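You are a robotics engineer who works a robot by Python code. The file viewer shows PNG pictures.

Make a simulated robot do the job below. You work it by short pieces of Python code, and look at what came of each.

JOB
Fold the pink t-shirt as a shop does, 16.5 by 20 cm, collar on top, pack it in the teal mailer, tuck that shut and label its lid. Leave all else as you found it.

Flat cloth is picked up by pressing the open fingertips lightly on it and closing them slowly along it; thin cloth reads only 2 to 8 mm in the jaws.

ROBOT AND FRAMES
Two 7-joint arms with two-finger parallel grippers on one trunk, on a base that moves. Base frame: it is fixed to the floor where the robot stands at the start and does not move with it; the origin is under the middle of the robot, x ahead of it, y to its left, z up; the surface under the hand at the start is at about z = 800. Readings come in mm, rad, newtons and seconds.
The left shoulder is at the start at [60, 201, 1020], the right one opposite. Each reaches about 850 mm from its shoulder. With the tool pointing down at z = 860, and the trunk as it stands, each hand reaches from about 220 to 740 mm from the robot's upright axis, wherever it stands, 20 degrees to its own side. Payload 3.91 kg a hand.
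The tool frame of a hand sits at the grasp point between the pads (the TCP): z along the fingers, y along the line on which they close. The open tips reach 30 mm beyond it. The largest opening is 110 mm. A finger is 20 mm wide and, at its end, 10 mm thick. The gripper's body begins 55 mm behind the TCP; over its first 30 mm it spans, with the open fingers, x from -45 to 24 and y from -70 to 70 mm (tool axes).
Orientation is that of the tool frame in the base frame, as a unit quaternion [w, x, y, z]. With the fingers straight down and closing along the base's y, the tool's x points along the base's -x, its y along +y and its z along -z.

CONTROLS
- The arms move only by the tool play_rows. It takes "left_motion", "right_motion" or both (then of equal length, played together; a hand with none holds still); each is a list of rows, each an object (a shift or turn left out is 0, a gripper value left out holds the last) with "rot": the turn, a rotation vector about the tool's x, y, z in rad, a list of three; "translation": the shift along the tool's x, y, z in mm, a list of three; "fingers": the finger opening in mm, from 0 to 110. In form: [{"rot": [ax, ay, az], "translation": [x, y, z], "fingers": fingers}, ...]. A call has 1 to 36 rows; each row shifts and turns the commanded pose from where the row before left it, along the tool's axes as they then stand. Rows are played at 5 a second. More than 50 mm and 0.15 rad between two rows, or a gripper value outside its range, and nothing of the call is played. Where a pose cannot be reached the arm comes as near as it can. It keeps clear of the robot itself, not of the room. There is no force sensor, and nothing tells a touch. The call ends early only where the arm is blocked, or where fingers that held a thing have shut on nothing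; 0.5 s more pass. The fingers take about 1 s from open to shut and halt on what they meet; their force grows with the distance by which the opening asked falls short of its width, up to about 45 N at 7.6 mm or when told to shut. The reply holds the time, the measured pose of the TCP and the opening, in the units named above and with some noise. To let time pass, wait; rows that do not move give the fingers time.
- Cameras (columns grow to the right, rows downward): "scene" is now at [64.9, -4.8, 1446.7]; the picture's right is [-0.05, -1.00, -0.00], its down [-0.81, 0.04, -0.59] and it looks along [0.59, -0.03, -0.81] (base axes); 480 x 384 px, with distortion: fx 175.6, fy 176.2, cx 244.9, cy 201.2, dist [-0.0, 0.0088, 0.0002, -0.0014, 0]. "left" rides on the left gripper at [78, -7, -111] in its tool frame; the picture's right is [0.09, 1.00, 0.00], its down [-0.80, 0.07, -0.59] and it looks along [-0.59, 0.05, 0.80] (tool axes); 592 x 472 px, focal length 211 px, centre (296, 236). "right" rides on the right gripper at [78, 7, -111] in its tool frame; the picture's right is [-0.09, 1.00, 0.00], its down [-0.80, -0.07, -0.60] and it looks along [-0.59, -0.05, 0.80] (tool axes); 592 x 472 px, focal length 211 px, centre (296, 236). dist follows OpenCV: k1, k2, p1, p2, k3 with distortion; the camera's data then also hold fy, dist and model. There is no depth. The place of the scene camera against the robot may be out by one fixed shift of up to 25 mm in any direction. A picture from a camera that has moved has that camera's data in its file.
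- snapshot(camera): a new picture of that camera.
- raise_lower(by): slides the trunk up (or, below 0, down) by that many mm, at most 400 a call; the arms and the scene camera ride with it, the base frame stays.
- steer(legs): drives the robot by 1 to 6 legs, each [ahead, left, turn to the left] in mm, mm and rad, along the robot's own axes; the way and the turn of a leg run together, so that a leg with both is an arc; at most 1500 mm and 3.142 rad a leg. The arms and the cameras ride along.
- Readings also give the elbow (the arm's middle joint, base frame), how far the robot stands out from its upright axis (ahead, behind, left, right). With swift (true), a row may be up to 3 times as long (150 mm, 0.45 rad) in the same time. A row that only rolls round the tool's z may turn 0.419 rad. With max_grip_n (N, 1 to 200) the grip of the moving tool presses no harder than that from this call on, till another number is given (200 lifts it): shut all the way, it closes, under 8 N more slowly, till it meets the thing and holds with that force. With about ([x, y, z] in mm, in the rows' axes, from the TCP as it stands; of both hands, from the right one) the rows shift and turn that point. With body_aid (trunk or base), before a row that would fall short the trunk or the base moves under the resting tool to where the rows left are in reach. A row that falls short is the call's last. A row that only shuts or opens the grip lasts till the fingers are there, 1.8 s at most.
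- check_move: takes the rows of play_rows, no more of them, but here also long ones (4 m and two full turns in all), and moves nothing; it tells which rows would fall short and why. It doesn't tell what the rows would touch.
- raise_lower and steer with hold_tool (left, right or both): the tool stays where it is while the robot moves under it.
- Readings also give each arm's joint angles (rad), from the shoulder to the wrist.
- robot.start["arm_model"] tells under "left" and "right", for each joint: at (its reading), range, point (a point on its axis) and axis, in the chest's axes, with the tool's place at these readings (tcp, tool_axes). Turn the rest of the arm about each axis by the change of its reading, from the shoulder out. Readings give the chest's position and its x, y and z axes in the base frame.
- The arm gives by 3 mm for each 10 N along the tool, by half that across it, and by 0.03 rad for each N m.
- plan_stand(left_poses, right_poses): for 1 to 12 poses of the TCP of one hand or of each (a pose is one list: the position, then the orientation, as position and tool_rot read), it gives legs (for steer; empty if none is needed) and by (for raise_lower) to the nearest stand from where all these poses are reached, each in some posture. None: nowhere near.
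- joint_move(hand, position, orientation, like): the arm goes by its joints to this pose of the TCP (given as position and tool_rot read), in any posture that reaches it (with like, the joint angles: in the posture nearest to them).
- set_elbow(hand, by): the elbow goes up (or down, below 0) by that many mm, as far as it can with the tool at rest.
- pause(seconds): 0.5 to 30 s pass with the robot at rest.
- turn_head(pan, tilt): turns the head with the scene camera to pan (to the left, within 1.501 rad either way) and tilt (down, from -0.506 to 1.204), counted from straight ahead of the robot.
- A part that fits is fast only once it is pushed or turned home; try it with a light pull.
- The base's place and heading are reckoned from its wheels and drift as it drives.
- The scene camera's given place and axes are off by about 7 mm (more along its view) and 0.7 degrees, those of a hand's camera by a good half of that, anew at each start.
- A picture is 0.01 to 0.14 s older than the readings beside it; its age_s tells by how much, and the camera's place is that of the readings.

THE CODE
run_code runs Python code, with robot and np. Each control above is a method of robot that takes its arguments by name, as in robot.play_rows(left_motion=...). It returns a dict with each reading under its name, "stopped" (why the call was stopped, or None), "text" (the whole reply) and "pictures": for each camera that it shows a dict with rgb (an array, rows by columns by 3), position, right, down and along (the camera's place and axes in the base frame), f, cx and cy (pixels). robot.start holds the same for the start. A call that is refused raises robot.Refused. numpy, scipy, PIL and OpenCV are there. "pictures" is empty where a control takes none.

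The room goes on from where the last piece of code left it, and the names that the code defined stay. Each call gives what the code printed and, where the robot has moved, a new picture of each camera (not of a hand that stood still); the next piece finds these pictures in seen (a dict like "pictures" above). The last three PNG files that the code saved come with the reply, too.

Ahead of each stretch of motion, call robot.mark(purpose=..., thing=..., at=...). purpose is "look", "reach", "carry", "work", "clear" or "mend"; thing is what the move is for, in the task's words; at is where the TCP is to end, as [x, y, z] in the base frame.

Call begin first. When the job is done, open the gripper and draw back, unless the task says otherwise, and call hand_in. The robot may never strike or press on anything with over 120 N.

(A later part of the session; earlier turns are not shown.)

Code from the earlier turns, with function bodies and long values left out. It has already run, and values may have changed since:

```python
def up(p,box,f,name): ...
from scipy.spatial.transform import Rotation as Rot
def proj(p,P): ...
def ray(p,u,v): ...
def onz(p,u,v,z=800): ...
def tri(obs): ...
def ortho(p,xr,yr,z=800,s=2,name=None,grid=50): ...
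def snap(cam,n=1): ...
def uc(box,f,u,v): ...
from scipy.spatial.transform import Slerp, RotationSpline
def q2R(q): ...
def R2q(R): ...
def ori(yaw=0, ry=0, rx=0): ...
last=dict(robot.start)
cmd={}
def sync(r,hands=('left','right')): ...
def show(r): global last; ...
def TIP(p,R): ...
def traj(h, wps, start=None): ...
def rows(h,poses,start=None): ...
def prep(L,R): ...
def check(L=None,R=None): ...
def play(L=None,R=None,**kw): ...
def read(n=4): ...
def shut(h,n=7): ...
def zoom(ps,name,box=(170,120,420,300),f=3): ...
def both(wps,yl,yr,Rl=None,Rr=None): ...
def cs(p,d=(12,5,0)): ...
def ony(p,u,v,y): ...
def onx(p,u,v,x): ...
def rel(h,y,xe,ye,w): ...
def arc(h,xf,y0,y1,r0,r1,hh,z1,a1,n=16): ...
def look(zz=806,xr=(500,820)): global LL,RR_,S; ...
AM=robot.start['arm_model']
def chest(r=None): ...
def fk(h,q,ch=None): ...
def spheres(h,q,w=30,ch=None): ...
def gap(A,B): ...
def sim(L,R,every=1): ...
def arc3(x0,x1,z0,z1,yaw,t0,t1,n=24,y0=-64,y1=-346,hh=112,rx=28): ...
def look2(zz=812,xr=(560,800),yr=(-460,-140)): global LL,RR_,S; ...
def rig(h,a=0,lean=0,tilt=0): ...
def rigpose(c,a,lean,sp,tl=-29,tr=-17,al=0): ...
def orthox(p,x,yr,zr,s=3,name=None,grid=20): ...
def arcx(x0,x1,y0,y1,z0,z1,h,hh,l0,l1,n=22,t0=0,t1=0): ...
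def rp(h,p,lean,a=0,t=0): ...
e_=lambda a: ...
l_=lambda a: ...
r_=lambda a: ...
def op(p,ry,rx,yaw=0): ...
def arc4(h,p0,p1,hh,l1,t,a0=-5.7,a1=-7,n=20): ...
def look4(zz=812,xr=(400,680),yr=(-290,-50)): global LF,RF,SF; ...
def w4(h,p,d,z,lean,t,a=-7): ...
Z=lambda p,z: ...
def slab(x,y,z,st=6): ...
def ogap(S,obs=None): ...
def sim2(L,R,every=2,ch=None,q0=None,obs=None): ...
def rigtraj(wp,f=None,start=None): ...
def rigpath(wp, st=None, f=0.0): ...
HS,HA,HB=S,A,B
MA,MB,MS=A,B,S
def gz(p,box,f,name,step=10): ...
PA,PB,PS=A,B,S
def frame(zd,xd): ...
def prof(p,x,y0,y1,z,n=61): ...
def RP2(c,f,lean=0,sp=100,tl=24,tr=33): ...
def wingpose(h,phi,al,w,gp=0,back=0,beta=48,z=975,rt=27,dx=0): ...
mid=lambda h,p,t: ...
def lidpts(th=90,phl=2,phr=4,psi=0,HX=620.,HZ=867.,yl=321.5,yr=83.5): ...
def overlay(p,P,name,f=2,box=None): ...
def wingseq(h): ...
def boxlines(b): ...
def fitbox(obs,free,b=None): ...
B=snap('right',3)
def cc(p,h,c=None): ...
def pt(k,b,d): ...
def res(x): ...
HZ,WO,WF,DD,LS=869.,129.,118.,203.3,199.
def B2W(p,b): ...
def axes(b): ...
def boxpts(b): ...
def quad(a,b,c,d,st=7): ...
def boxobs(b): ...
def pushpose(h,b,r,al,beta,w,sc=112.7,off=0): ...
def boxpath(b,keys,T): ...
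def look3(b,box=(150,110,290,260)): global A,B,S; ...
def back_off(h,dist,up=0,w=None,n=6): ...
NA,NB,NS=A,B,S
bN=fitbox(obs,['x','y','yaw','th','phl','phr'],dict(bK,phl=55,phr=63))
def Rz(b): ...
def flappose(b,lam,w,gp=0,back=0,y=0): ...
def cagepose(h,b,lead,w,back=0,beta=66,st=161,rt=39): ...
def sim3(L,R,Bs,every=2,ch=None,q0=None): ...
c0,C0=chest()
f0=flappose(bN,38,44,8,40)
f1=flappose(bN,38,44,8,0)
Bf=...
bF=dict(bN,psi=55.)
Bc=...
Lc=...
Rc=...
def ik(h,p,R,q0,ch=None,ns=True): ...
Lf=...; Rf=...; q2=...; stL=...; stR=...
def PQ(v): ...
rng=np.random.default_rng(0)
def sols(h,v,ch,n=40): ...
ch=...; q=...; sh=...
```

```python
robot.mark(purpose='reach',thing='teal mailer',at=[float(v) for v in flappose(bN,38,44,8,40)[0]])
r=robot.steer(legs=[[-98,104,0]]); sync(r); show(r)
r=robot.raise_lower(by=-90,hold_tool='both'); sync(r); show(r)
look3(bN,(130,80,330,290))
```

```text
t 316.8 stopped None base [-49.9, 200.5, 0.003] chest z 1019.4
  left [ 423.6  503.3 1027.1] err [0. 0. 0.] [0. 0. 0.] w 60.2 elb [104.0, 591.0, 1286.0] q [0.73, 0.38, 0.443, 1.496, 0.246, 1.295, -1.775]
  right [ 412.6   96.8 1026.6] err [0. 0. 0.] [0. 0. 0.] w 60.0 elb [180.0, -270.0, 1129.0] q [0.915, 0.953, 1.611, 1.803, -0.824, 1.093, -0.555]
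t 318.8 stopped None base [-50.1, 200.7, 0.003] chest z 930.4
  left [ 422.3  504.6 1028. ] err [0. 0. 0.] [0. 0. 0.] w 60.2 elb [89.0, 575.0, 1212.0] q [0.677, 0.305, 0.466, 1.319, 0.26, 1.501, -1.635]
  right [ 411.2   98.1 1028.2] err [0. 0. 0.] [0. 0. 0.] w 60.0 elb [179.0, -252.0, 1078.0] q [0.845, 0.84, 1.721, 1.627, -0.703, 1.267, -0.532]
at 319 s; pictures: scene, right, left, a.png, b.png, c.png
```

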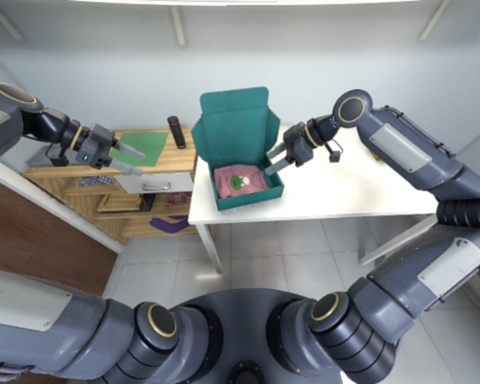

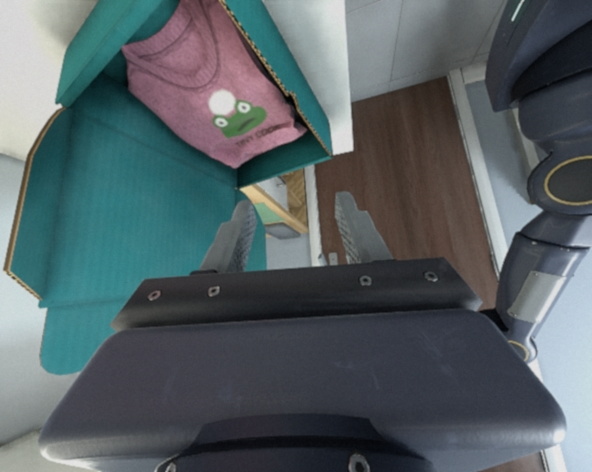

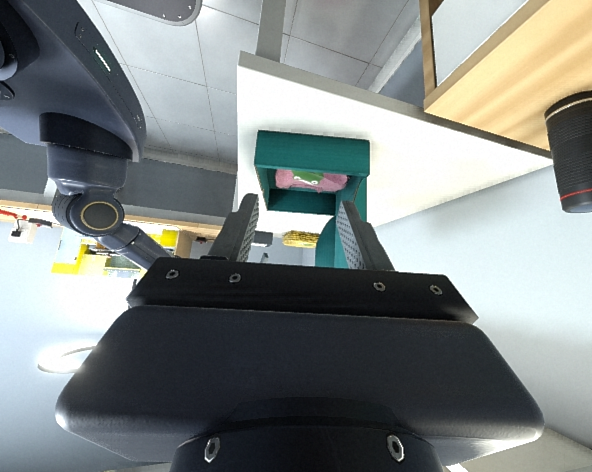

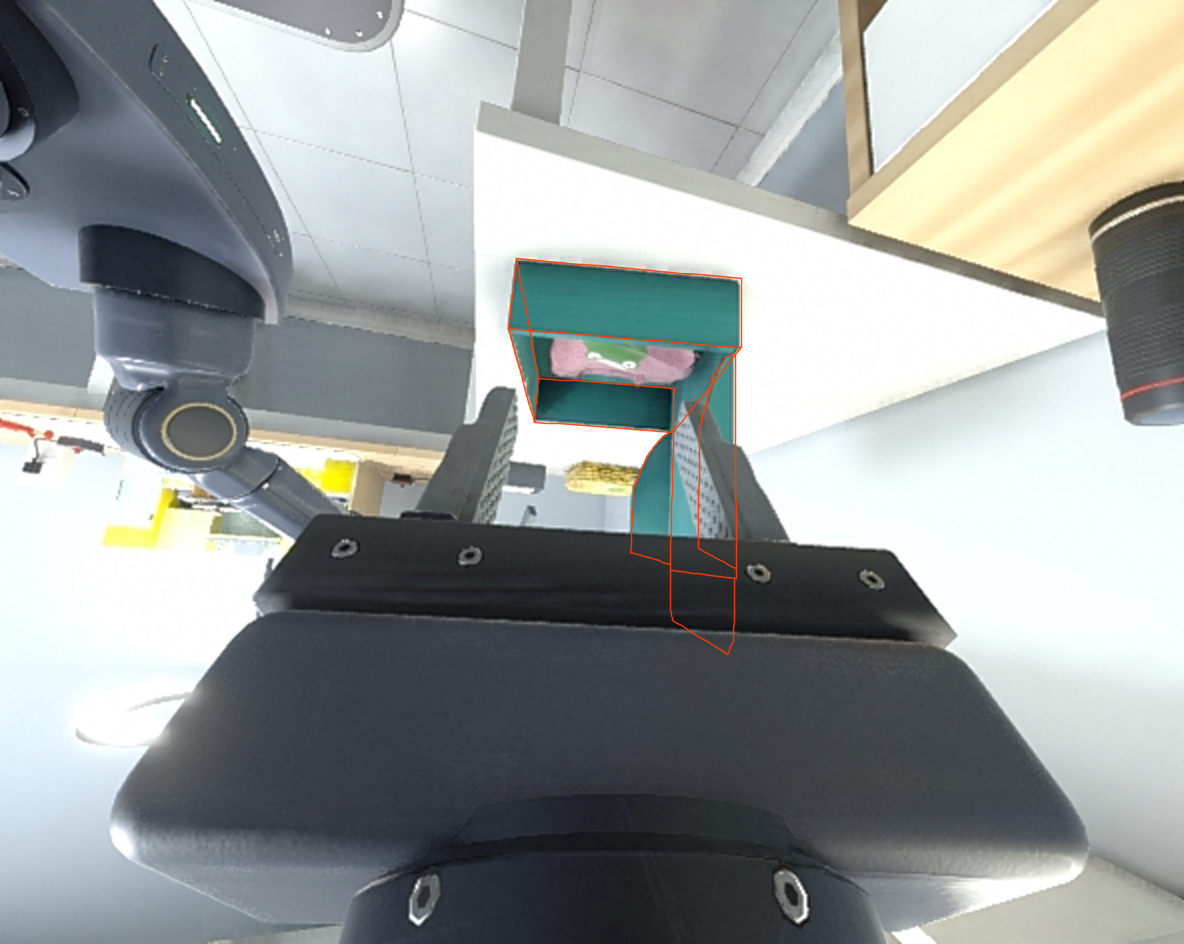

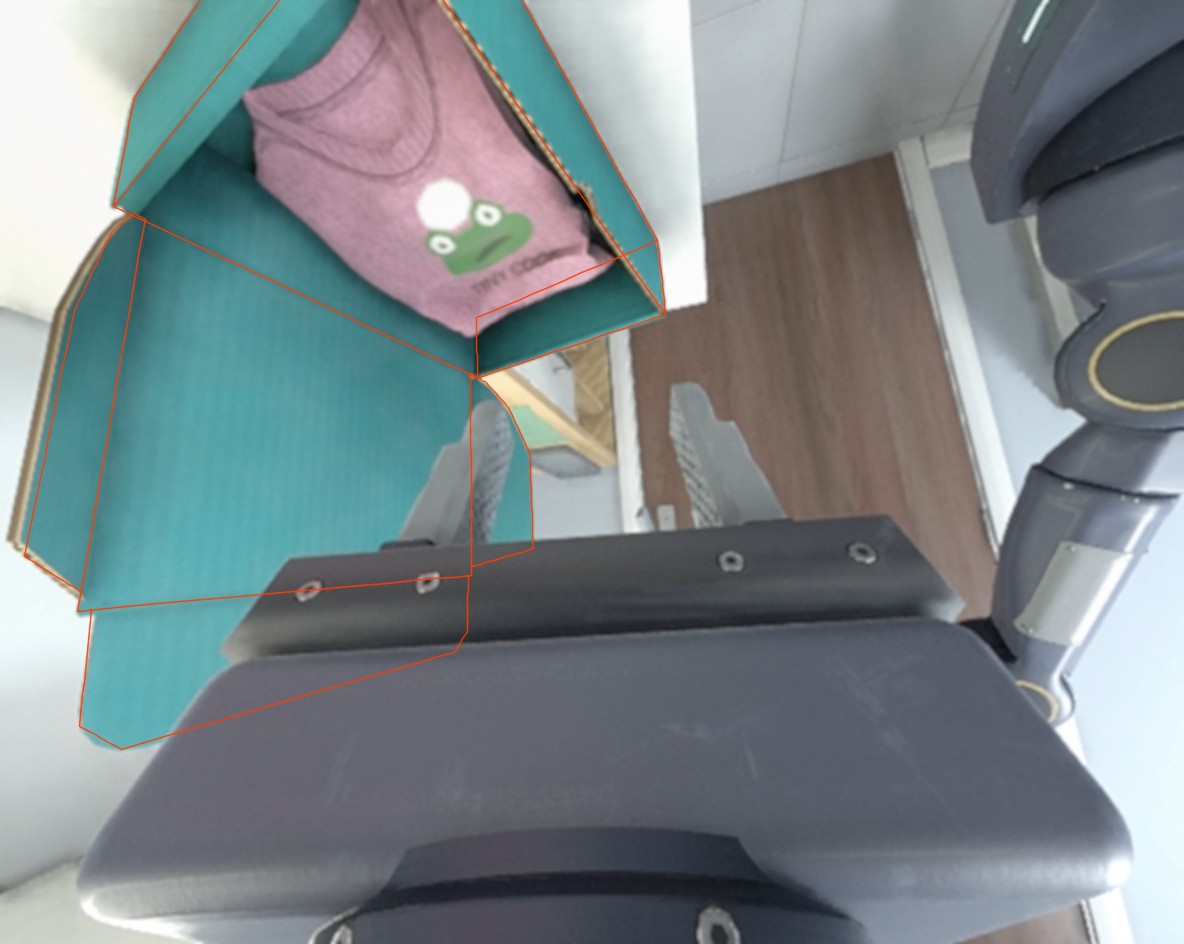

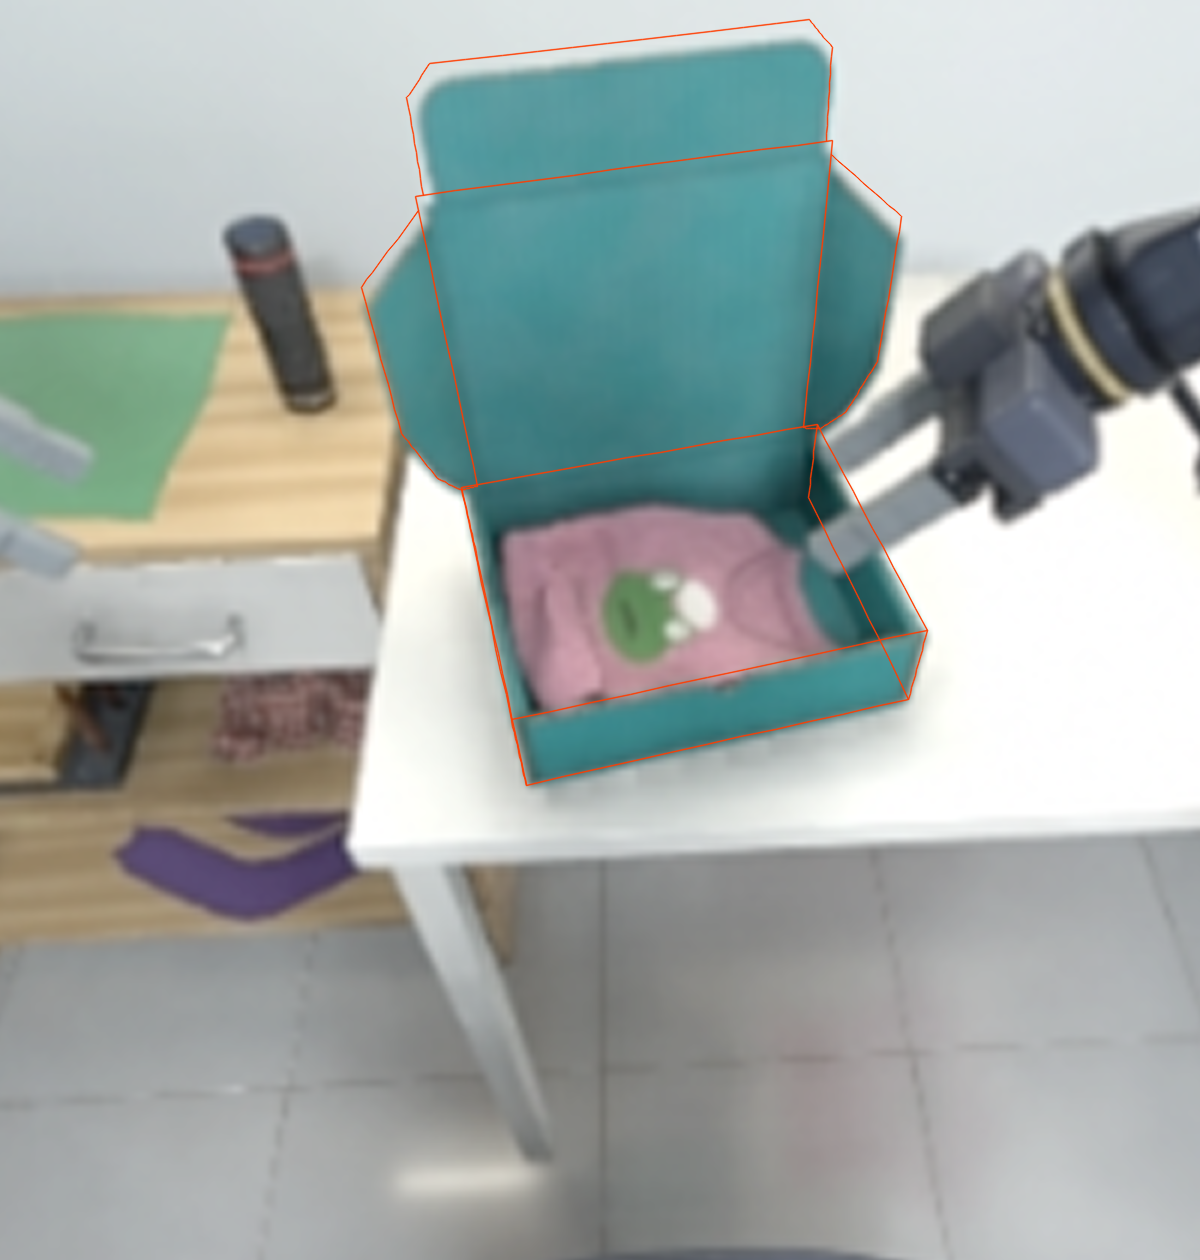

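```python
look3(bN)
print(last['text'] if 'text' in last else last)
```

```text
time_s: 318.8
left_position: [422.3, 504.6, 1028.0]
left_tool_rot: [0.277, 0.587, 0.726, -0.228]
left_width: 60.2
left_joint angles: [0.677, 0.305, 0.466, 1.319, 0.26, 1.501, -1.635]
left_elbow: [89.0, 575.0, 1212.0]
right_position: [411.2, 98.1, 1028.2]
right_tool_rot: [0.28, -0.587, 0.726, 0.224]
right_width: 60.0
right_joint angles: [0.845, 0.84, 1.721, 1.627, -0.703, 1.267, -0.532]
right_elbow: [179.0, -252.0, 1078.0]
trunk travel left (down, up): [-374.0, 216.0]
robot x, y, heading: [-50.1, 200.7, 0.003]
stands out: [520.0, 290.0, 500.0, 530.0]
chest position: [-47.5, 203.0, 930.4]
chest axes: [[1.0, 0.0029, -0.0018], [-0.0029, 1.0, -0.0001], [0.0018, 0.0001, 1.0]]
head pan, tilt: [-0.049, 0.941]
at 319 s; pictures: a.png, b.png, c.png
```

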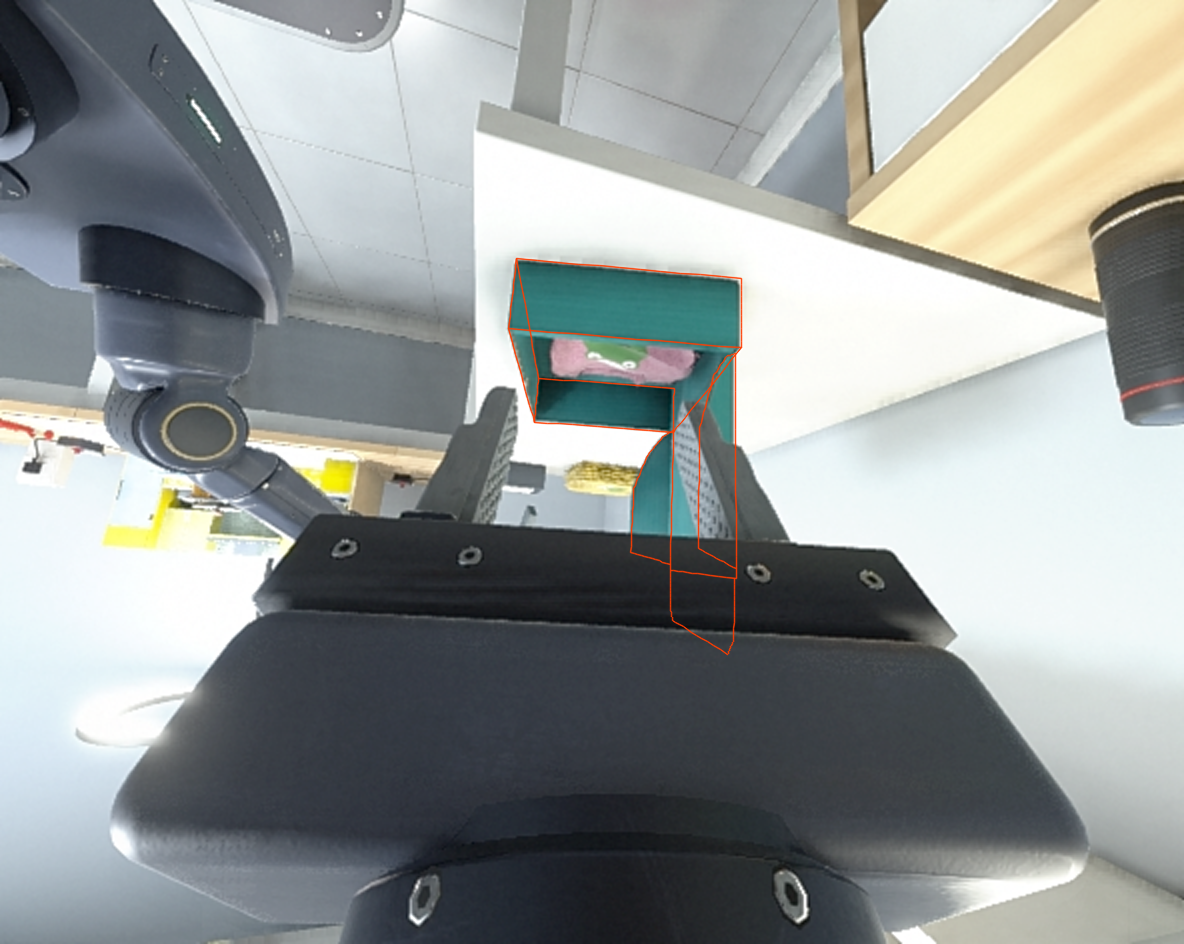

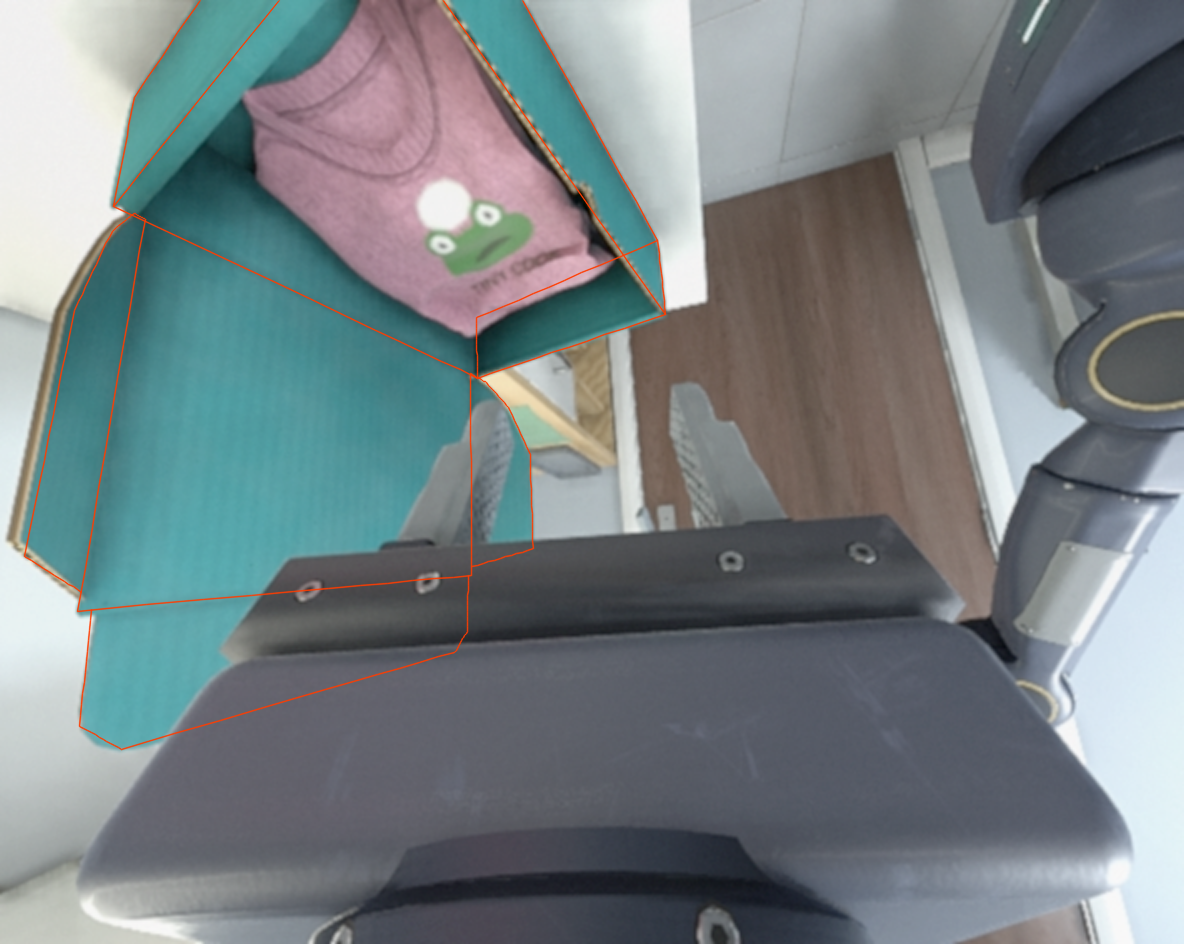

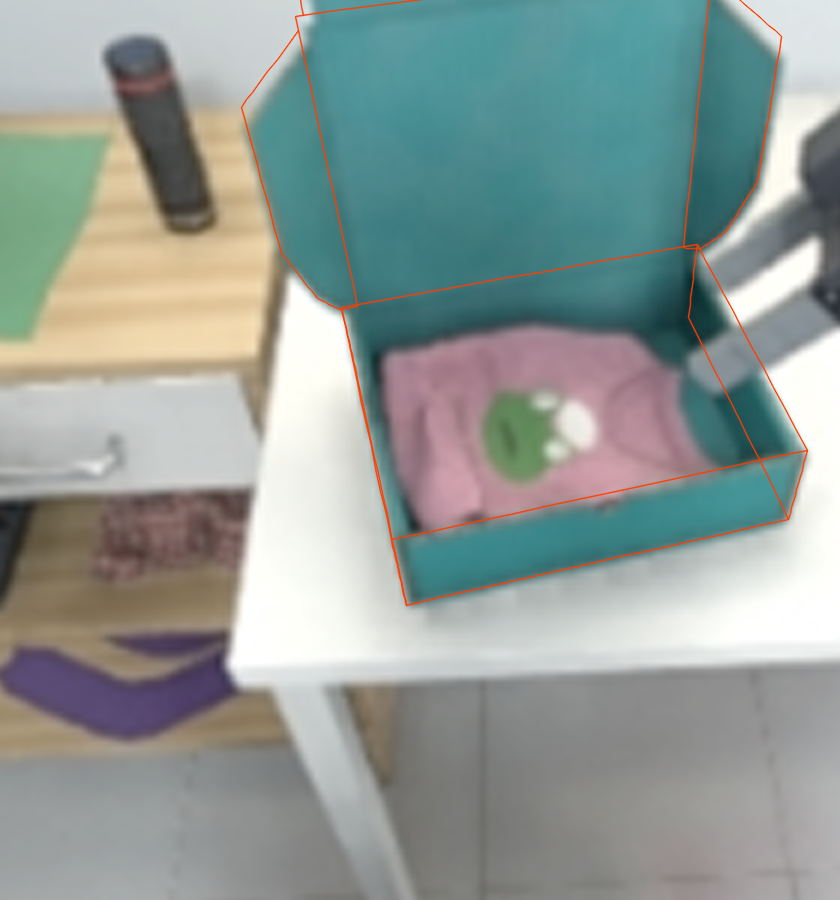

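```python
gz(B,(0,90,90,320),4,'a.png',20)
for ph in (52,55,58,60,62,64):
    P=boxpts(dict(bN,phr=ph)); print(ph,proj(B,P['whiR']).round(1),proj(B,P['wloR']).round(1))
print(cmd)
f0=flappose(bN,38,44,8,40); f1=flappose(bN,38,44,8,0)
for f in (f0,f1): print(f[0].round(1), f[1].as_matrix().T.round(2).tolist())
Bf=boxpath(bN,[dict(psi=0,lam=38,w=44,gp=8),dict(psi=0,lam=38,w=28,gp=0),dict(psi=45,lam=27,w=21,gp=0),dict(psi=102,lam=14,w=12.5,gp=0)],[0,2,7,15])
for b in Bf:
    f=flappose(b,b['lam'],b['w'],b['gp']); print(round(b['psi']),round(b['lam']),round(b['w'],1),f[0].round(1), f[1].apply([0,0,1]).round(2))
```

```text
52 [-16.8 278.9] [ 12.2 150.7]
55 [ -9.8 278.7] [ 18.1 151.5]
58 [ -2.8 278.4] [ 24.1 152.4]
60 [  1.9 278.3] [ 28.1 153.1]
62 [  6.6 278.1] [ 32.  153.7]
64 [ 11.2 278. ] [ 36.  154.5]
{'left': [array([ 422.3,  504.6, 1028. ]), Rotation.from_matrix(array([[-0.2,  1. ,  0.1],
                            [ 0.7,  0.2, -0.7],
                            [-0.7, -0. , -0.7]])), 60.0], 'right': [array([ 411.2,   98.1, 1028.2]), Rotation.from_matrix(array([[-0.2, -1. ,  0.1],
                            [-0.7,  0.2,  0.7],
                            [-0.7, -0. , -0.7]])), 60.0]}
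[ 587.5  202.2 1151.3] [[0.22, -0.98, 0.0], [-0.77, -0.17, -0.62], [0.6, 0.13, -0.79]]
[ 611.5  207.6 1119.8] [[0.22, -0.98, 0.0], [-0.77, -0.17, -0.62], [0.6, 0.13, -0.79]]
0 38 34.2 [ 611.2  207.6 1119.6] [ 0.6  0.1 -0.8]
0 38 28.0 [ 611.5  207.6 1119.8] [ 0.6  0.1 -0.8]
3 37 25.8 [ 609.5  207.2 1119.8] [ 0.6  0.1 -0.8]
12 35 24.2 [ 602.8  205.7 1117.8] [ 0.7  0.2 -0.7]
23 32 23.1 [ 594.2  203.7 1113.4] [ 0.8  0.2 -0.6]
35 29 22.1 [ 586.2  201.9 1107. ] [ 0.9  0.2 -0.4]
45 27 21.0 [ 580.6  200.7 1100.7] [ 0.9  0.2 -0.3]
53 25 19.8 [ 576.9  199.8 1095.2] [ 0.9  0.2 -0.2]
61 23 18.6 [ 573.9  199.2 1089.3] [ 1.   0.2 -0.1]
68 22 17.5 [ 571.7  198.7 1083.3] [ 1.   0.2 -0. ]
76 20 16.4 [ 570.4  198.4 1077.2] [1.  0.2 0.1]
83 18 15.3 [ 569.7  198.2 1071.1] [1.  0.2 0.2]
89 17 14.3 [ 569.7  198.2 1065.3] [0.9 0.2 0.3]
96 15 13.4 [ 570.3  198.4 1059.8] [0.9 0.2 0.4]
102 14 12.5 [ 571.4  198.6 1054.6] [0.9 0.2 0.4]
at 319 s; pictures: a.png
```

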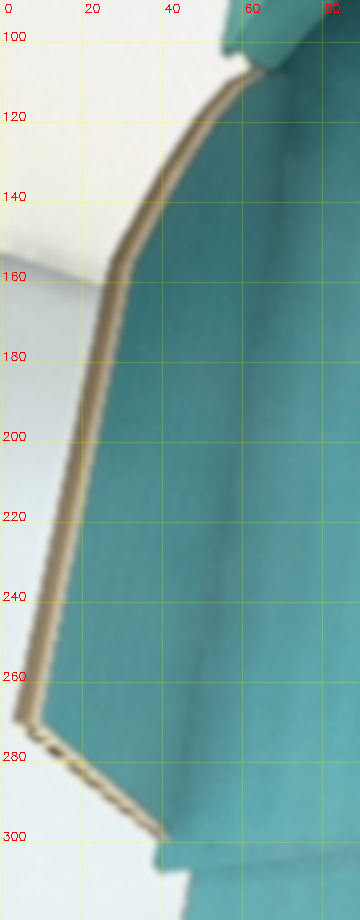

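```python
bN=dict(bN,phr=61.)
R1=traj('right',[(5,(500,150,1140),Slerp([0,1],Rot.concatenate([cmd['right'][1],f0[1]]))(.6),50),(4,f0[0],f0[1],44),(4,f1[0],f1[1],44)])
R2=[flappose(b,b['lam'],b['w'],b['gp']) for b in Bf]
L1=[list(cmd['left'])]*(len(R1)+len(R2))
r=check(None,R1+R2)
q=sim3(L1,R1+R2,[bN]*len(R1)+Bf,2)
```

```text
right 28 rows; max step 37.0 0.156
right hand would fall short: row 26, 27, 28 (row 26: joint 5 at its end (1 is at the shoulder); short by 9.0 mm and 0.122 rad; another posture of the arm reaches the last pose; with body_aid the robot looks for a place from which the rows are in reach)
0 (279, 'upper', 'upper') L (195, 'body', 'lwing') (159, 'lwing') R (139, 'body', 'rwing') (139, 'rwing') e 0.0 0.0 [ 1.3  0.3  1.5 -1.6] [ 1.5 -0.7  1.3 -0.6] top 0
2 (279, 'upper', 'upper') L (195, 'body', 'lwing') (159, 'lwing') R (146, 'body', 'flap') (125, 'flap') e 0.0 0.0 [ 1.3  0.2  1.5 -1.6] [ 1.2 -0.8  1.4 -0.7] top 0
4 (279, 'upper', 'upper') L (195, 'body', 'lwing') (159, 'lwing') R (133, 'body', 'flap') (84, 'flap') e 0.0 0.0 [ 1.3  0.2  1.5 -1.6] [ 1.  -0.9  1.5 -0.9] top 0
6 (279, 'upper', 'upper') L (195, 'body', 'lwing') (159, 'lwing') R (110, 'body', 'flap') (34, 'flap') e 0.0 0.0 [ 1.3  0.2  1.5 -1.6] [ 0.8 -1.1  1.5 -1. ] top 1157
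8 (279, 'upper', 'upper') L (195, 'body', 'lwing') (159, 'lwing') R (93, 'body', 'flap') (13, 'flap') e 0.0 0.0 [ 1.3  0.2  1.5 -1.6] [ 0.6 -1.2  1.5 -1.1] top 1259
10 (279, 'upper', 'upper') L (195, 'body', 'lwing') (159, 'lwing') R (75, 'body', 'flap') (13, 'flap') e 0.0 0.0 [ 1.3  0.2  1.5 -1.6] [ 0.6 -1.3  1.5 -1.2] top 1250
12 (279, 'upper', 'upper') L (195, 'body', 'lwing') (159, 'lwing') R (54, 'body', 'flap') (5, 'flap') e 0.0 0.0 [ 1.3  0.2  1.5 -1.6] [ 0.6 -1.3  1.4 -1.1] top 1227
14 (279, 'upper', 'upper') L (195, 'body', 'lwing') (159, 'lwing') R (54, 'body', 'flap') (-2, 'flap') e 0.0 0.0 [ 1.3  0.2  1.5 -1.6] [ 0.6 -1.3  1.4 -1.1] top 1227
16 (279, 'upper', 'upper') L (195, 'body', 'lwing') (159, 'lwing') R (52, 'body', 'flap') (-3, 'flap') e 0.0 0.0 [ 1.3  0.2  1.5 -1.6] [ 1.  -1.3  1.2 -1. ] top 1224
18 (274, 'finger', 'body') L (195, 'body', 'lwing') (159, 'lwing') R (50, 'body', 'flap') (-3, 'flap') e 0.0 0.0 [ 1.3  0.2  1.5 -1.6] [ 1.4 -1.6  0.8 -0.5] top 1135
20 (268, 'finger', 'body') L (195, 'body', 'lwing') (159, 'lwing') R (49, 'body', 'flap') (-2, 'flap') e 0.0 0.0 [ 1.3  0.2  1.5 -1.6] [ 1.6 -2.1  0.8 -0. ] top 1117
22 (265, 'finger', 'body') L (195, 'body', 'lwing') (159, 'lwing') R (48, 'body', 'flap') (-2, 'flap') e 0.0 0.0 [ 1.3  0.2  1.5 -1.6] [ 1.7 -2.6  0.9  0.3] top 1108
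24 (267, 'finger', 'body') L (195, 'body', 'lwing') (159, 'lwing') R (46, 'body', 'flap') (-6, 'flap') e 0.0 0.1 [ 1.3  0.2  1.5 -1.6] [ 1.8 -2.9  1.   0.7] top 1085
26 (270, 'finger', 'wrist') L (195, 'body', 'lwing') (159, 'lwing') R (46, 'body', 'flap') (-6, 'flap') e 0.0 0.14 [ 1.3  0.2  1.5 -1.6] [ 1.8 -2.9  1.2  1.4] top 1084
27 (244, 'upper', 'upper') L (195, 'body', 'lwing') (159, 'lwing') R (46, 'body', 'flap') (-1, 'flap') e 0.0 0.03 [ 1.3  0.2  1.5 -1.6] [ 1.8 -2.9  1.3  1.7] top 1085
at 319 s; pictures: scene
```

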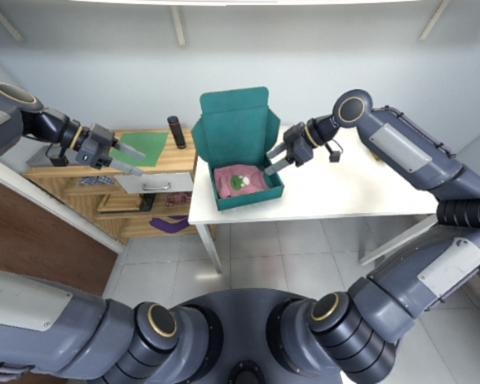

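```python
def postures(h,p,R,n=60,seed=0,ch=None):
    rg=np.array(AM[h]['range']); rs=np.random.RandomState(seed); out=[]
    for k in range(n):
        q,e=ik(h,p,R,rs.uniform(rg[:,0]*.8,rg[:,1]*.8),ch,ns=False)
        if e>2e-3: q,e=ik(h,p,R,q,ch,ns=False)
        if e<2e-3 and all(np.abs(q-o).max()>.2 for o in out): out.append(q)
    return out
def follow(h,path,q,ch=None,ns=False):
    rg=np.array(AM[h]['range']); Q=[];em=0
    for v in path:
        q,e=ik(h,v[0],v[1],q,ch,ns=ns); Q.append(q); em=max(em,e)
    Q=np.array(Q); mg=np.minimum(Q-rg[:,0],rg[:,1]-Q).min(0)
    return Q,em,mg
path=traj('right',[(4,f1[0],f1[1],44)],f0)+R2
PS_=postures('right',f0[0],f0[1],120)
for q in sorted(PS_,key=lambda q:fk('right',q)[0][3][2]):
    Q,em,mg=follow('right',path,q)
    print(q.round(2),'elbow',fk('right',q)[0][3].round(),'end',Q[-1].round(2),fk('right',Q[-1])[0][3].round(),'e',round(em,3),'margin',mg.min().round(2),mg.argmin()+1)
```

```text
[-0.4  1.3  2.6  0.6  0.2 -1.9  1.8] elbow [ 314.   88. 1053.] end [ 0.3  2.1  2.   1.8 -0.5 -0.8  2.5] [292. -40. 746.] e 0.001 margin 0.0 2
[-0.3  1.2  2.2  0.6  0.7 -1.9  1.9] elbow [ 316.   47. 1069.] end [ 0.4  2.   1.9  1.8 -0.5 -0.8  2.5] [295. -51. 754.] e 0.0 margin 0.04 2
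[-0.2  1.2  2.   0.6  0.9 -1.8  1.9] elbow [ 312.   29. 1083.] end [ 0.4  1.8  1.7  1.8 -0.5 -0.9  2.8] [309. -96. 804.] e 0.0 margin 0.21 7
[-0.8  1.3 -2.5  0.6 -1.2 -1.7  1.4] elbow [ 243.  187. 1094.] end [-1.1  2.1 -2.   1.8  0.5 -0.7 -0.1] [135. 311. 874.] e 0.001 margin 0.0 2
[-0.2  1.   1.6  0.6 -1.9  1.7 -1.1] elbow [ 297.    5. 1112.] end [-0.9  0.9 -0.8  1.8 -2.9  1.3  1.7] [ 176.  143. 1190.] e 0.2 margin 0.0 5
[-0.9  1.2 -2.2  0.6 -1.6 -1.6  1.4] elbow [ 219.  189. 1121.] end [-1.1  2.1 -2.   1.8  0.5 -0.7 -0.1] [135. 311. 874.] e 0.001 margin 0.0 2
[-0.2  1.   1.3  0.6  1.5 -1.6  2. ] elbow [ 281.   -4. 1134.] end [ 0.4  1.6  1.6  1.8 -0.5 -1.   3. ] [ 316. -125.  858.] e 0.001 margin 0.0 7
[-0.9  1.2 -2.   0.6  1.4  1.5 -1.8] elbow [ 208.  186. 1135.] end [-0.8  2.1 -2.6  1.9  2.9  0.6 -2.2] [220. 257. 854.] e 0.86 margin 0.0 2
[ 2.2 -1.1  1.3  0.6 -1.9 -1.5  1.4] elbow [ 198.  179. 1150.] end [ 1.9 -1.5  1.7  1.8  0.5 -1.  -0.8] [ 128.  286. 1072.] e 0.051 margin 0.0 1
[-0.3  0.9  1.1  0.6  1.8 -1.5  2. ] elbow [ 266.   -5. 1153.] end [ 0.4  1.6  1.6  1.8 -0.5 -1.   3. ] [ 316. -125.  858.] e 0.001 margin 0.0 7
[ 2.2 -1.1  1.3  0.6  1.2  1.4 -1.8] elbow [ 195.  176. 1155.] end [ 1.9 -1.5  1.3  1.9  2.9  0.9 -3. ] [ 128.  286. 1072.] e 0.543 margin 0.0 1
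[-0.9  1.1 -1.7  0.6 -2.  -1.4  1.4] elbow [ 192.  172. 1160.] end [-1.2  1.9 -1.8  1.8  0.5 -0.8 -0.3] [127. 320. 934.] e 0.0 margin 0.17 2
[-0.3  0.8  0.9  0.6  1.9 -1.4  2. ] elbow [ 253.   -3. 1167.] end [ 0.4  1.6  1.6  1.8 -0.5 -1.   3. ] [ 316. -125.  858.] e 0.002 margin 0.0 7
[-0.3  0.8  0.9  0.6 -1.2  1.4 -1.1] elbow [ 252.   -2. 1168.] end [-0.9  1.  -0.8  1.8 -2.9  1.3  1.7] [ 175.  147. 1189.] e 0.17 margin 0.0 5
[ 2.2 -1.   1.6  0.6  0.9  1.4 -1.7] elbow [ 184.  155. 1178.] end [ 2.2 -0.9  2.4  1.8  0.2 -1.3 -1.5] [ 181.  130. 1193.] e 0.037 margin 0.0 1
[ 2.2 -1.   1.7  0.6 -2.3 -1.4  1.4] elbow [ 184.  154. 1178.] end [ 2.2 -1.   2.3  1.8 -2.9  1.2  1.8] [ 169.  162. 1183.] e 0.077 margin 0.0 1
[-0.4  0.8  0.4  0.6 -0.8  1.4 -1.2] elbow [ 228.   12. 1190.] end [-0.9  1.  -0.8  1.8 -2.9  1.3  1.7] [ 174.  150. 1188.] e 0.139 margin 0.0 5
[-0.9  0.9 -1.3  0.6  0.7  1.3 -1.7] elbow [ 180.  137. 1191.] end [-0.7  0.8 -0.3  1.8  0.1 -1.3 -1.7] [ 208.   64. 1199.] e 0.0 margin 0.59 4
[-0.4  0.8  0.4  0.6  2.3 -1.3  1.9] elbow [ 225.   14. 1192.] end [ 0.4  1.6  1.6  1.8 -0.5 -1.   3. ] [ 316. -125.  858.] e 0.021 margin 0.0 7
[-0.9  0.9 -1.2  0.6 -2.6 -1.3  1.5] elbow [ 179.  130. 1195.] end [-1.   1.  -0.8  1.8 -2.9  1.3  1.7] [ 171.  155. 1186.] e 0.091 margin 0.0 5
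[ 2.2 -0.9  2.   0.6 -2.6 -1.3  1.5] elbow [ 179.  127. 1196.] end [ 2.2 -1.   2.3  1.8 -2.9  1.2  1.8] [ 169.  162. 1183.] e 0.077 margin 0.0 1
[-0.8  0.8 -0.9  0.6  0.3  1.3 -1.6] elbow [ 180.  106. 1205.] end [-0.9  1.  -0.8  1.8  0.3 -1.3 -1.5] [ 176.  144. 1189.] e 0.0 margin 0.59 4
[-0.8  0.8 -0.9  0.6 -2.9 -1.3  1.6] elbow [ 180.  104. 1205.] end [-1.   1.  -0.8  1.8 -2.9  1.2  1.7] [ 171.  157. 1185.] e 0.082 margin 0.0 5
[-0.6  0.8 -0.1  0.6 -0.4  1.3 -1.3] elbow [ 202.   44. 1207.] end [-1.2  1.7 -1.6  1.8  0.5 -0.9 -0.6] [ 123.  312. 1005.] e 0.0 margin 0.38 2
[-0.7  0.8 -0.2  0.6  2.9 -1.3  1.8] elbow [ 197.   53. 1209.] end [-1.2  2.  -1.9  1.9  2.9  0.9  3. ] [132. 316. 894.] e 0.842 margin 0.0 5
[-0.8  0.8 -0.6  0.6  0.   1.2 -1.5] elbow [ 186.   79. 1210.] end [-1.1  1.2 -1.1  1.8  0.4 -1.2 -1.1] [ 146.  226. 1145.] e 0.0 margin 0.59 4
at 319 s; pictures: none, as the robot has not moved
```

```python
def cagepath(h,b0,th_end=27,yaw_end=0):
    Bs=boxpath(b0,[dict(th=90,phl=b0['phl'],phr=b0['phr'],yaw=b0['yaw'],lead=0),dict(th=88,phl=95,phr=95,yaw=(b0['yaw']+yaw_end)/2,lead=10),dict(th=th_end,phl=95,phr=95,yaw=yaw_end,lead=10)],[0,8,24])
    return [cagepose(h,b0,0,24,45),cagepose(h,b0,0,24,20),cagepose(h,b0,0,24,0)]+[cagepose(h,b,b['lead'],6) for b in Bs],[b0]*3+Bs
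for h in('left','right'):
    path,Bs=cagepath(h,dict(bN,psi=55))
    for i in(0,2,10,18,26): print(h,i,path[i][0].round(),path[i][1].as_matrix().T.round(2).tolist())
    for flip in(0,1):
        pth=[[v[0],v[1]*Rot.from_rotvec([0,0,np.pi*flip]),v[2]] for v in path]
        print(h,'flip',flip)
        for q in sorted(postures(h,pth[0][0],pth[0][1],60),key=lambda q:fk(h,q)[0][3][2]):
            sg=1 if h=='left' else -1
            if sg*(fk(h,q)[0][3][1]-203)<150: continue
            Q,em,mg=follow(h,pth,q,ns=True)
            print(' ',q.round(2),fk(h,q)[0][3].round(),'end',Q[-1].round(2),fk(h,Q[-1])[0][3].round(),'e',round(em,3),'mg',mg.min().round(2),mg.argmin()+1)
```

```text
left 0 [ 534.  358. 1098.] [[-0.8, 0.44, -0.41], [0.48, 0.88, -0.0], [0.36, -0.19, -0.91]]
left 2 [ 550.  349. 1057.] [[-0.8, 0.44, -0.41], [0.48, 0.88, -0.0], [0.36, -0.19, -0.91]]
left 10 [ 551.  315. 1055.] [[-0.84, -0.33, -0.44], [-0.36, 0.93, -0.01], [0.41, 0.15, -0.9]]
left 18 [ 501.  317. 1027.] [[-0.67, -0.26, -0.7], [-0.28, 0.96, -0.09], [0.69, 0.13, -0.71]]
left 26 [430. 322. 909.] [[-0.04, -0.24, -0.97], [-0.12, 0.97, -0.23], [0.99, 0.11, -0.06]]
left flip 0
  [ 0.3  0.9  1.7  1.   1.7 -1.8 -3. ] [ 269.  550. 1092.] end [ 0.1  0.8  0.6  2.4  0.4 -1.6 -0.5] [ 244.  513. 1150.] e 0.005 mg 0.0 7
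  [ 0.2  0.6  1.   1.  -0.9  1.5  0. ] [ 207.  539. 1171.] end [ 0.1  0.8  0.6  2.4 -2.7  1.6  2.6] [ 243.  512. 1151.] e 0.0 mg 0.16 5
  [-0.1  0.5  0.3  1.  -0.4  1.4 -0.2] [ 172.  492. 1214.] end [ 0.1  0.8  0.6  2.4 -2.7  1.6  2.6] [ 242.  509. 1154.] e 0.0 mg 0.16 5
  [-0.2  0.5  0.2  1.   2.8 -1.4  2.9] [ 167.  481. 1220.] end [-0.   0.7  0.4  2.6  2.9  1.7  2.8] [ 226.  490. 1177.] e 1.159 mg 0.0 5
  [-0.3  0.5 -0.1  1.  -0.2  1.4 -0.3] [ 160.  461. 1228.] end [ 0.1  0.8  0.6  2.4 -2.7  1.6  2.7] [ 241.  507. 1155.] e 0.0 mg 0.16 5
  [-0.8  0.6 -1.   1.   0.4  1.4 -0.6] [ 154.  368. 1234.] end [-0.1  0.7  0.4  2.4 -2.7  1.6  2.8] [ 228.  478. 1179.] e 0.0 mg 0.2 5
  [-0.7  0.6 -0.8  1.  -2.9 -1.4  2.6] [ 152.  389. 1237.] end [-1.5  1.8 -1.5  2.4  0.  -0.7  1.7] [ 21.  68. 961.] e 0.12 mg 0.0 7
  [-0.7  0.6 -0.7  1.   0.2  1.4 -0.5] [ 152.  400. 1237.] end [ 0.   0.7  0.5  2.4 -2.7  1.6  2.7] [ 236.  498. 1164.] e 0.0 mg 0.18 5
left flip 1
  [ 0.2  1.1  2.   1.   1.4 -2.   0.1] [ 301.  528. 1051.] end [ 0.2  0.8  0.7  2.4  0.4 -1.7  2.6] [ 251.  530. 1132.] e 0.0 mg 0.04 6
  [ 0.3  0.8  1.4  1.   2.  -1.7  0.1] [ 236.  553. 1134.] end [ 0.2  0.8  0.7  2.4  0.4 -1.7  2.6] [ 250.  528. 1135.] e 0.0 mg 0.26 4
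  [ 0.2  0.7  1.2  1.   2.2 -1.6  0. ] [ 217.  546. 1158.] end [ 0.2  0.8  0.7  2.4  0.4 -1.7  2.6] [ 250.  527. 1135.] e 0.0 mg 0.26 4
  [ 0.1  0.6  0.8  1.   2.4 -1.5 -0.1] [ 192.  525. 1189.] end [ 0.2  0.8  0.7  2.4  0.4 -1.7  2.6] [ 250.  526. 1136.] e 0.0 mg 0.26 4
  [ 0.   0.5  0.6  1.   2.6 -1.4 -0.1] [ 180.  508. 1204.] end [ 0.2  0.8  0.7  2.4  0.4 -1.7  2.6] [ 249.  526. 1137.] e 0.0 mg 0.26 4
  [-0.2  0.5  0.1  1.   2.9 -1.4 -0.2] [ 164.  473. 1224.] end [ 0.2  0.8  0.7  2.4  0.4 -1.7  2.6] [ 249.  524. 1138.] e 0.0 mg 0.05 5
  [-0.8  0.6 -1.   1.   0.4  1.4  2.5] [ 154.  367. 1234.] end [-1.5  2.1 -1.6  2.4  2.9  0.8  2.1] [ 20.  70. 884.] e 0.121 mg 0.0 2
  [-0.5  0.5 -0.4  1.   0.   1.3  2.7] [ 154.  429. 1236.] end [-1.5  2.1 -1.6  2.4  2.9  0.8  2.1] [ 20.  70. 884.] e 0.121 mg 0.0 2
  [-0.7  0.6 -0.8  1.  -2.9 -1.4 -0.5] [ 152.  389. 1237.] end [-1.1  0.9 -0.8  2.4 -2.6  1.2  0.3] [ 123.  259. 1214.] e 0.001 mg 0.0 5
  [-0.6  0.6 -0.7  1.   0.2  1.4  2.7] [ 152.  404. 1237.] end [-1.5  2.1 -1.6  2.4  2.9  0.8  2.1] [ 20.  70. 884.] e 0.121 mg 0.0 2
right 0 [ 594.   48. 1098.] [[-0.68, -0.61, -0.41], [-0.66, 0.75, 0.0], [0.3, 0.27, -0.91]]
right 2 [ 608.   61. 1057.] [[-0.68, -0.61, -0.41], [-0.66, 0.75, 0.0], [0.3, 0.27, -0.91]]
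right 10 [ 576.   92. 1055.] [[-0.89, 0.14, -0.44], [0.15, 0.99, 0.01], [0.43, -0.06, -0.9]]
right 18 [ 510.   93. 1027.] [[-0.69, 0.21, -0.7], [0.2, 0.97, 0.09], [0.7, -0.08, -0.71]]
right 26 [430.  97. 909.] [[-0.04, 0.24, -0.97], [0.12, 0.97, 0.23], [0.99, -0.11, -0.06]]
right flip 0
  [ 0.1  0.9  1.3  0.5  1.9 -1.8  2.8] [ 283.  -82. 1114.] end [0.  0.7 0.5 2.6 2.9 1.8 2.8] [ 239.  -87. 1165.] e 1.169 mg 0.0 5
  [ 0.1  0.9  1.2  0.5 -1.1  1.7 -0.4] [ 276.  -82. 1123.] end [ 0.1  0.8  0.6  2.4 -2.7  1.7  2.6] [ 252.  -97. 1146.] e 0.0 mg 0.18 5
  [ 0.   0.8  0.9  0.5 -0.8  1.7 -0.4] [ 265.  -76. 1141.] end [ 0.1  0.8  0.6  2.4 -2.7  1.7  2.6] [ 252.  -96. 1147.] e 0.0 mg 0.19 5
  [ 0.   0.8  0.9  0.5  2.3 -1.7  2.7] [ 265.  -76. 1141.] end [0.  0.7 0.5 2.6 2.9 1.8 2.8] [ 239.  -87. 1165.] e 1.169 mg 0.0 5
  [-0.1  0.8  0.4  0.5 -0.5  1.6 -0.5] [ 249.  -57. 1164.] end [ 0.1  0.8  0.6  2.4 -2.7  1.7  2.6] [ 250.  -93. 1150.] e 0.0 mg 0.19 5
  [-0.1  0.8  0.3  0.5  2.8 -1.6  2.6] [ 248.  -53. 1166.] end [0.  0.7 0.5 2.6 2.9 1.8 2.8] [ 239.  -87. 1165.] e 1.169 mg 0.0 5
  [-0.2  0.8  0.1  0.5 -0.2  1.6 -0.6] [ 244.  -42. 1173.] end [ 0.1  0.8  0.6  2.4 -2.7  1.7  2.6] [ 250.  -92. 1152.] e 0.0 mg 0.19 5
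  [-0.4  0.9 -1.   0.5 -2.5 -1.6  2.4] [ 242.   30. 1176.] end [-0.5  0.7 -0.1  2.4 -2.5  1.5  3. ] [ 197.    9. 1213.] e 0.018 mg 0.0 7
  [-0.4  0.9 -1.   0.5  0.7  1.6 -0.8] [ 242.   30. 1176.] end [-0.1  0.7  0.4  2.4 -2.6  1.6  2.8] [ 232.  -57. 1180.] e 0.0 mg 0.22 7
  [-0.3  0.8 -0.2  0.5  0.   1.6 -0.6] [ 239.  -25. 1179.] end [ 0.1  0.8  0.6  2.4 -2.7  1.7  2.6] [ 249.  -90. 1153.] e 0.0 mg 0.2 5
  [-0.4  0.8 -0.8  0.5  0.5  1.6 -0.8] [ 239.   16. 1180.] end [-0.   0.7  0.5  2.4 -2.6  1.6  2.7] [ 241.  -74. 1167.] e 0.0 mg 0.22 5
  [-0.4  0.8 -0.6  0.5 -2.8 -1.6  2.4] [ 238.    3. 1181.] end [-0.5  0.7 -0.1  2.4 -2.5  1.5  3. ] [ 197.    9. 1213.] e 0.018 mg 0.0 7
  [-0.3  0.8 -0.5  0.5  0.3  1.6 -0.7] [ 238.   -3. 1181.] end [ 0.   0.8  0.5  2.4 -2.7  1.7  2.7] [ 247.  -86. 1157.] e 0.0 mg 0.2 5
right flip 1
  [ 0.   1.1  2.2  0.5  1.  -2.  -0.4] [ 318.  -51. 1063.] end [ 0.2  0.9  0.7  2.4  0.4 -1.7  2.5] [ 263. -118. 1122.] e 0.0 mg 0.04 6
  [ 0.1  1.1  2.   0.5  1.2 -1.9 -0.4] [ 311.  -64. 1073.] end [ 0.2  0.8  0.7  2.4  0.4 -1.7  2.5] [ 262. -116. 1125.] e 0.0 mg 0.09 6
  [ 0.1  0.9  1.4  0.5  1.8 -1.8 -0.4] [ 287.  -82. 1108.] end [ 0.2  0.8  0.7  2.4  0.4 -1.7  2.5] [ 261. -114. 1127.] e 0.0 mg 0.23 6
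  [ 0.1  0.9  1.2  0.5  2.  -1.7 -0.4] [ 276.  -82. 1124.] end [ 0.2  0.8  0.7  2.4  0.4 -1.7  2.5] [ 261. -113. 1128.] e 0.0 mg 0.28 6
  [ 0.   0.8  0.9  0.5 -0.9  1.7  2.7] [ 266.  -77. 1139.] end [-0.5  0.7 -0.1  2.4  0.6 -1.5  3. ] [ 197.    9. 1213.] e 0.026 mg 0.0 7
  [-0.   0.8  0.7  0.5 -0.7  1.6  2.7] [ 256.  -68. 1153.] end [-0.5  0.7 -0.1  2.4  0.6 -1.5  3. ] [ 197.    9. 1213.] e 0.024 mg 0.0 7
  [-0.1  0.8  0.5  0.5  2.6 -1.6 -0.5] [ 253.  -63. 1158.] end [ 0.2  0.8  0.7  2.4  0.4 -1.7  2.5] [ 260. -112. 1130.] e 0.0 mg 0.28 4
  [-0.5  0.9 -1.2  0.5 -2.2 -1.7 -0.8] [ 248.   45. 1169.] end [-1.1  0.9 -0.8  2.4 -2.5  1.1  0.3] [ 119.  152. 1214.] e 0.001 mg 0.0 5
  [-0.5  0.9 -1.2  0.5  0.8  1.7  2.3] [ 246.   42. 1170.] end [-0.5  0.7 -0.1  2.4  0.6 -1.5  3. ] [ 197.    9. 1213.] e 0.018 mg 0.0 7
  [-0.4  0.8 -0.8  0.5  0.5  1.6  2.4] [ 240.   18. 1179.] end [-0.5  0.7 -0.1  2.4  0.6 -1.5  3. ] [ 197.    9. 1213.] e 0.018 mg 0.0 7
  [-0.4  0.8 -0.6  0.5 -2.8 -1.6 -0.7] [ 238.    6. 1181.] end [-1.1  0.9 -0.8  2.4 -2.5  1.1  0.3] [ 119.  152. 1214.] e 0.001 mg 0.0 5
  [-0.3  0.8 -0.4  0.5  0.2  1.6  2.5] [ 238.   -9. 1181.] end [-0.5  0.7 -0.1  2.4  0.6 -1.5  3. ] [ 197.    9. 1213.] e 0.018 mg 0.0 7
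at 319 s; pictures: none, as the robot has not moved
```

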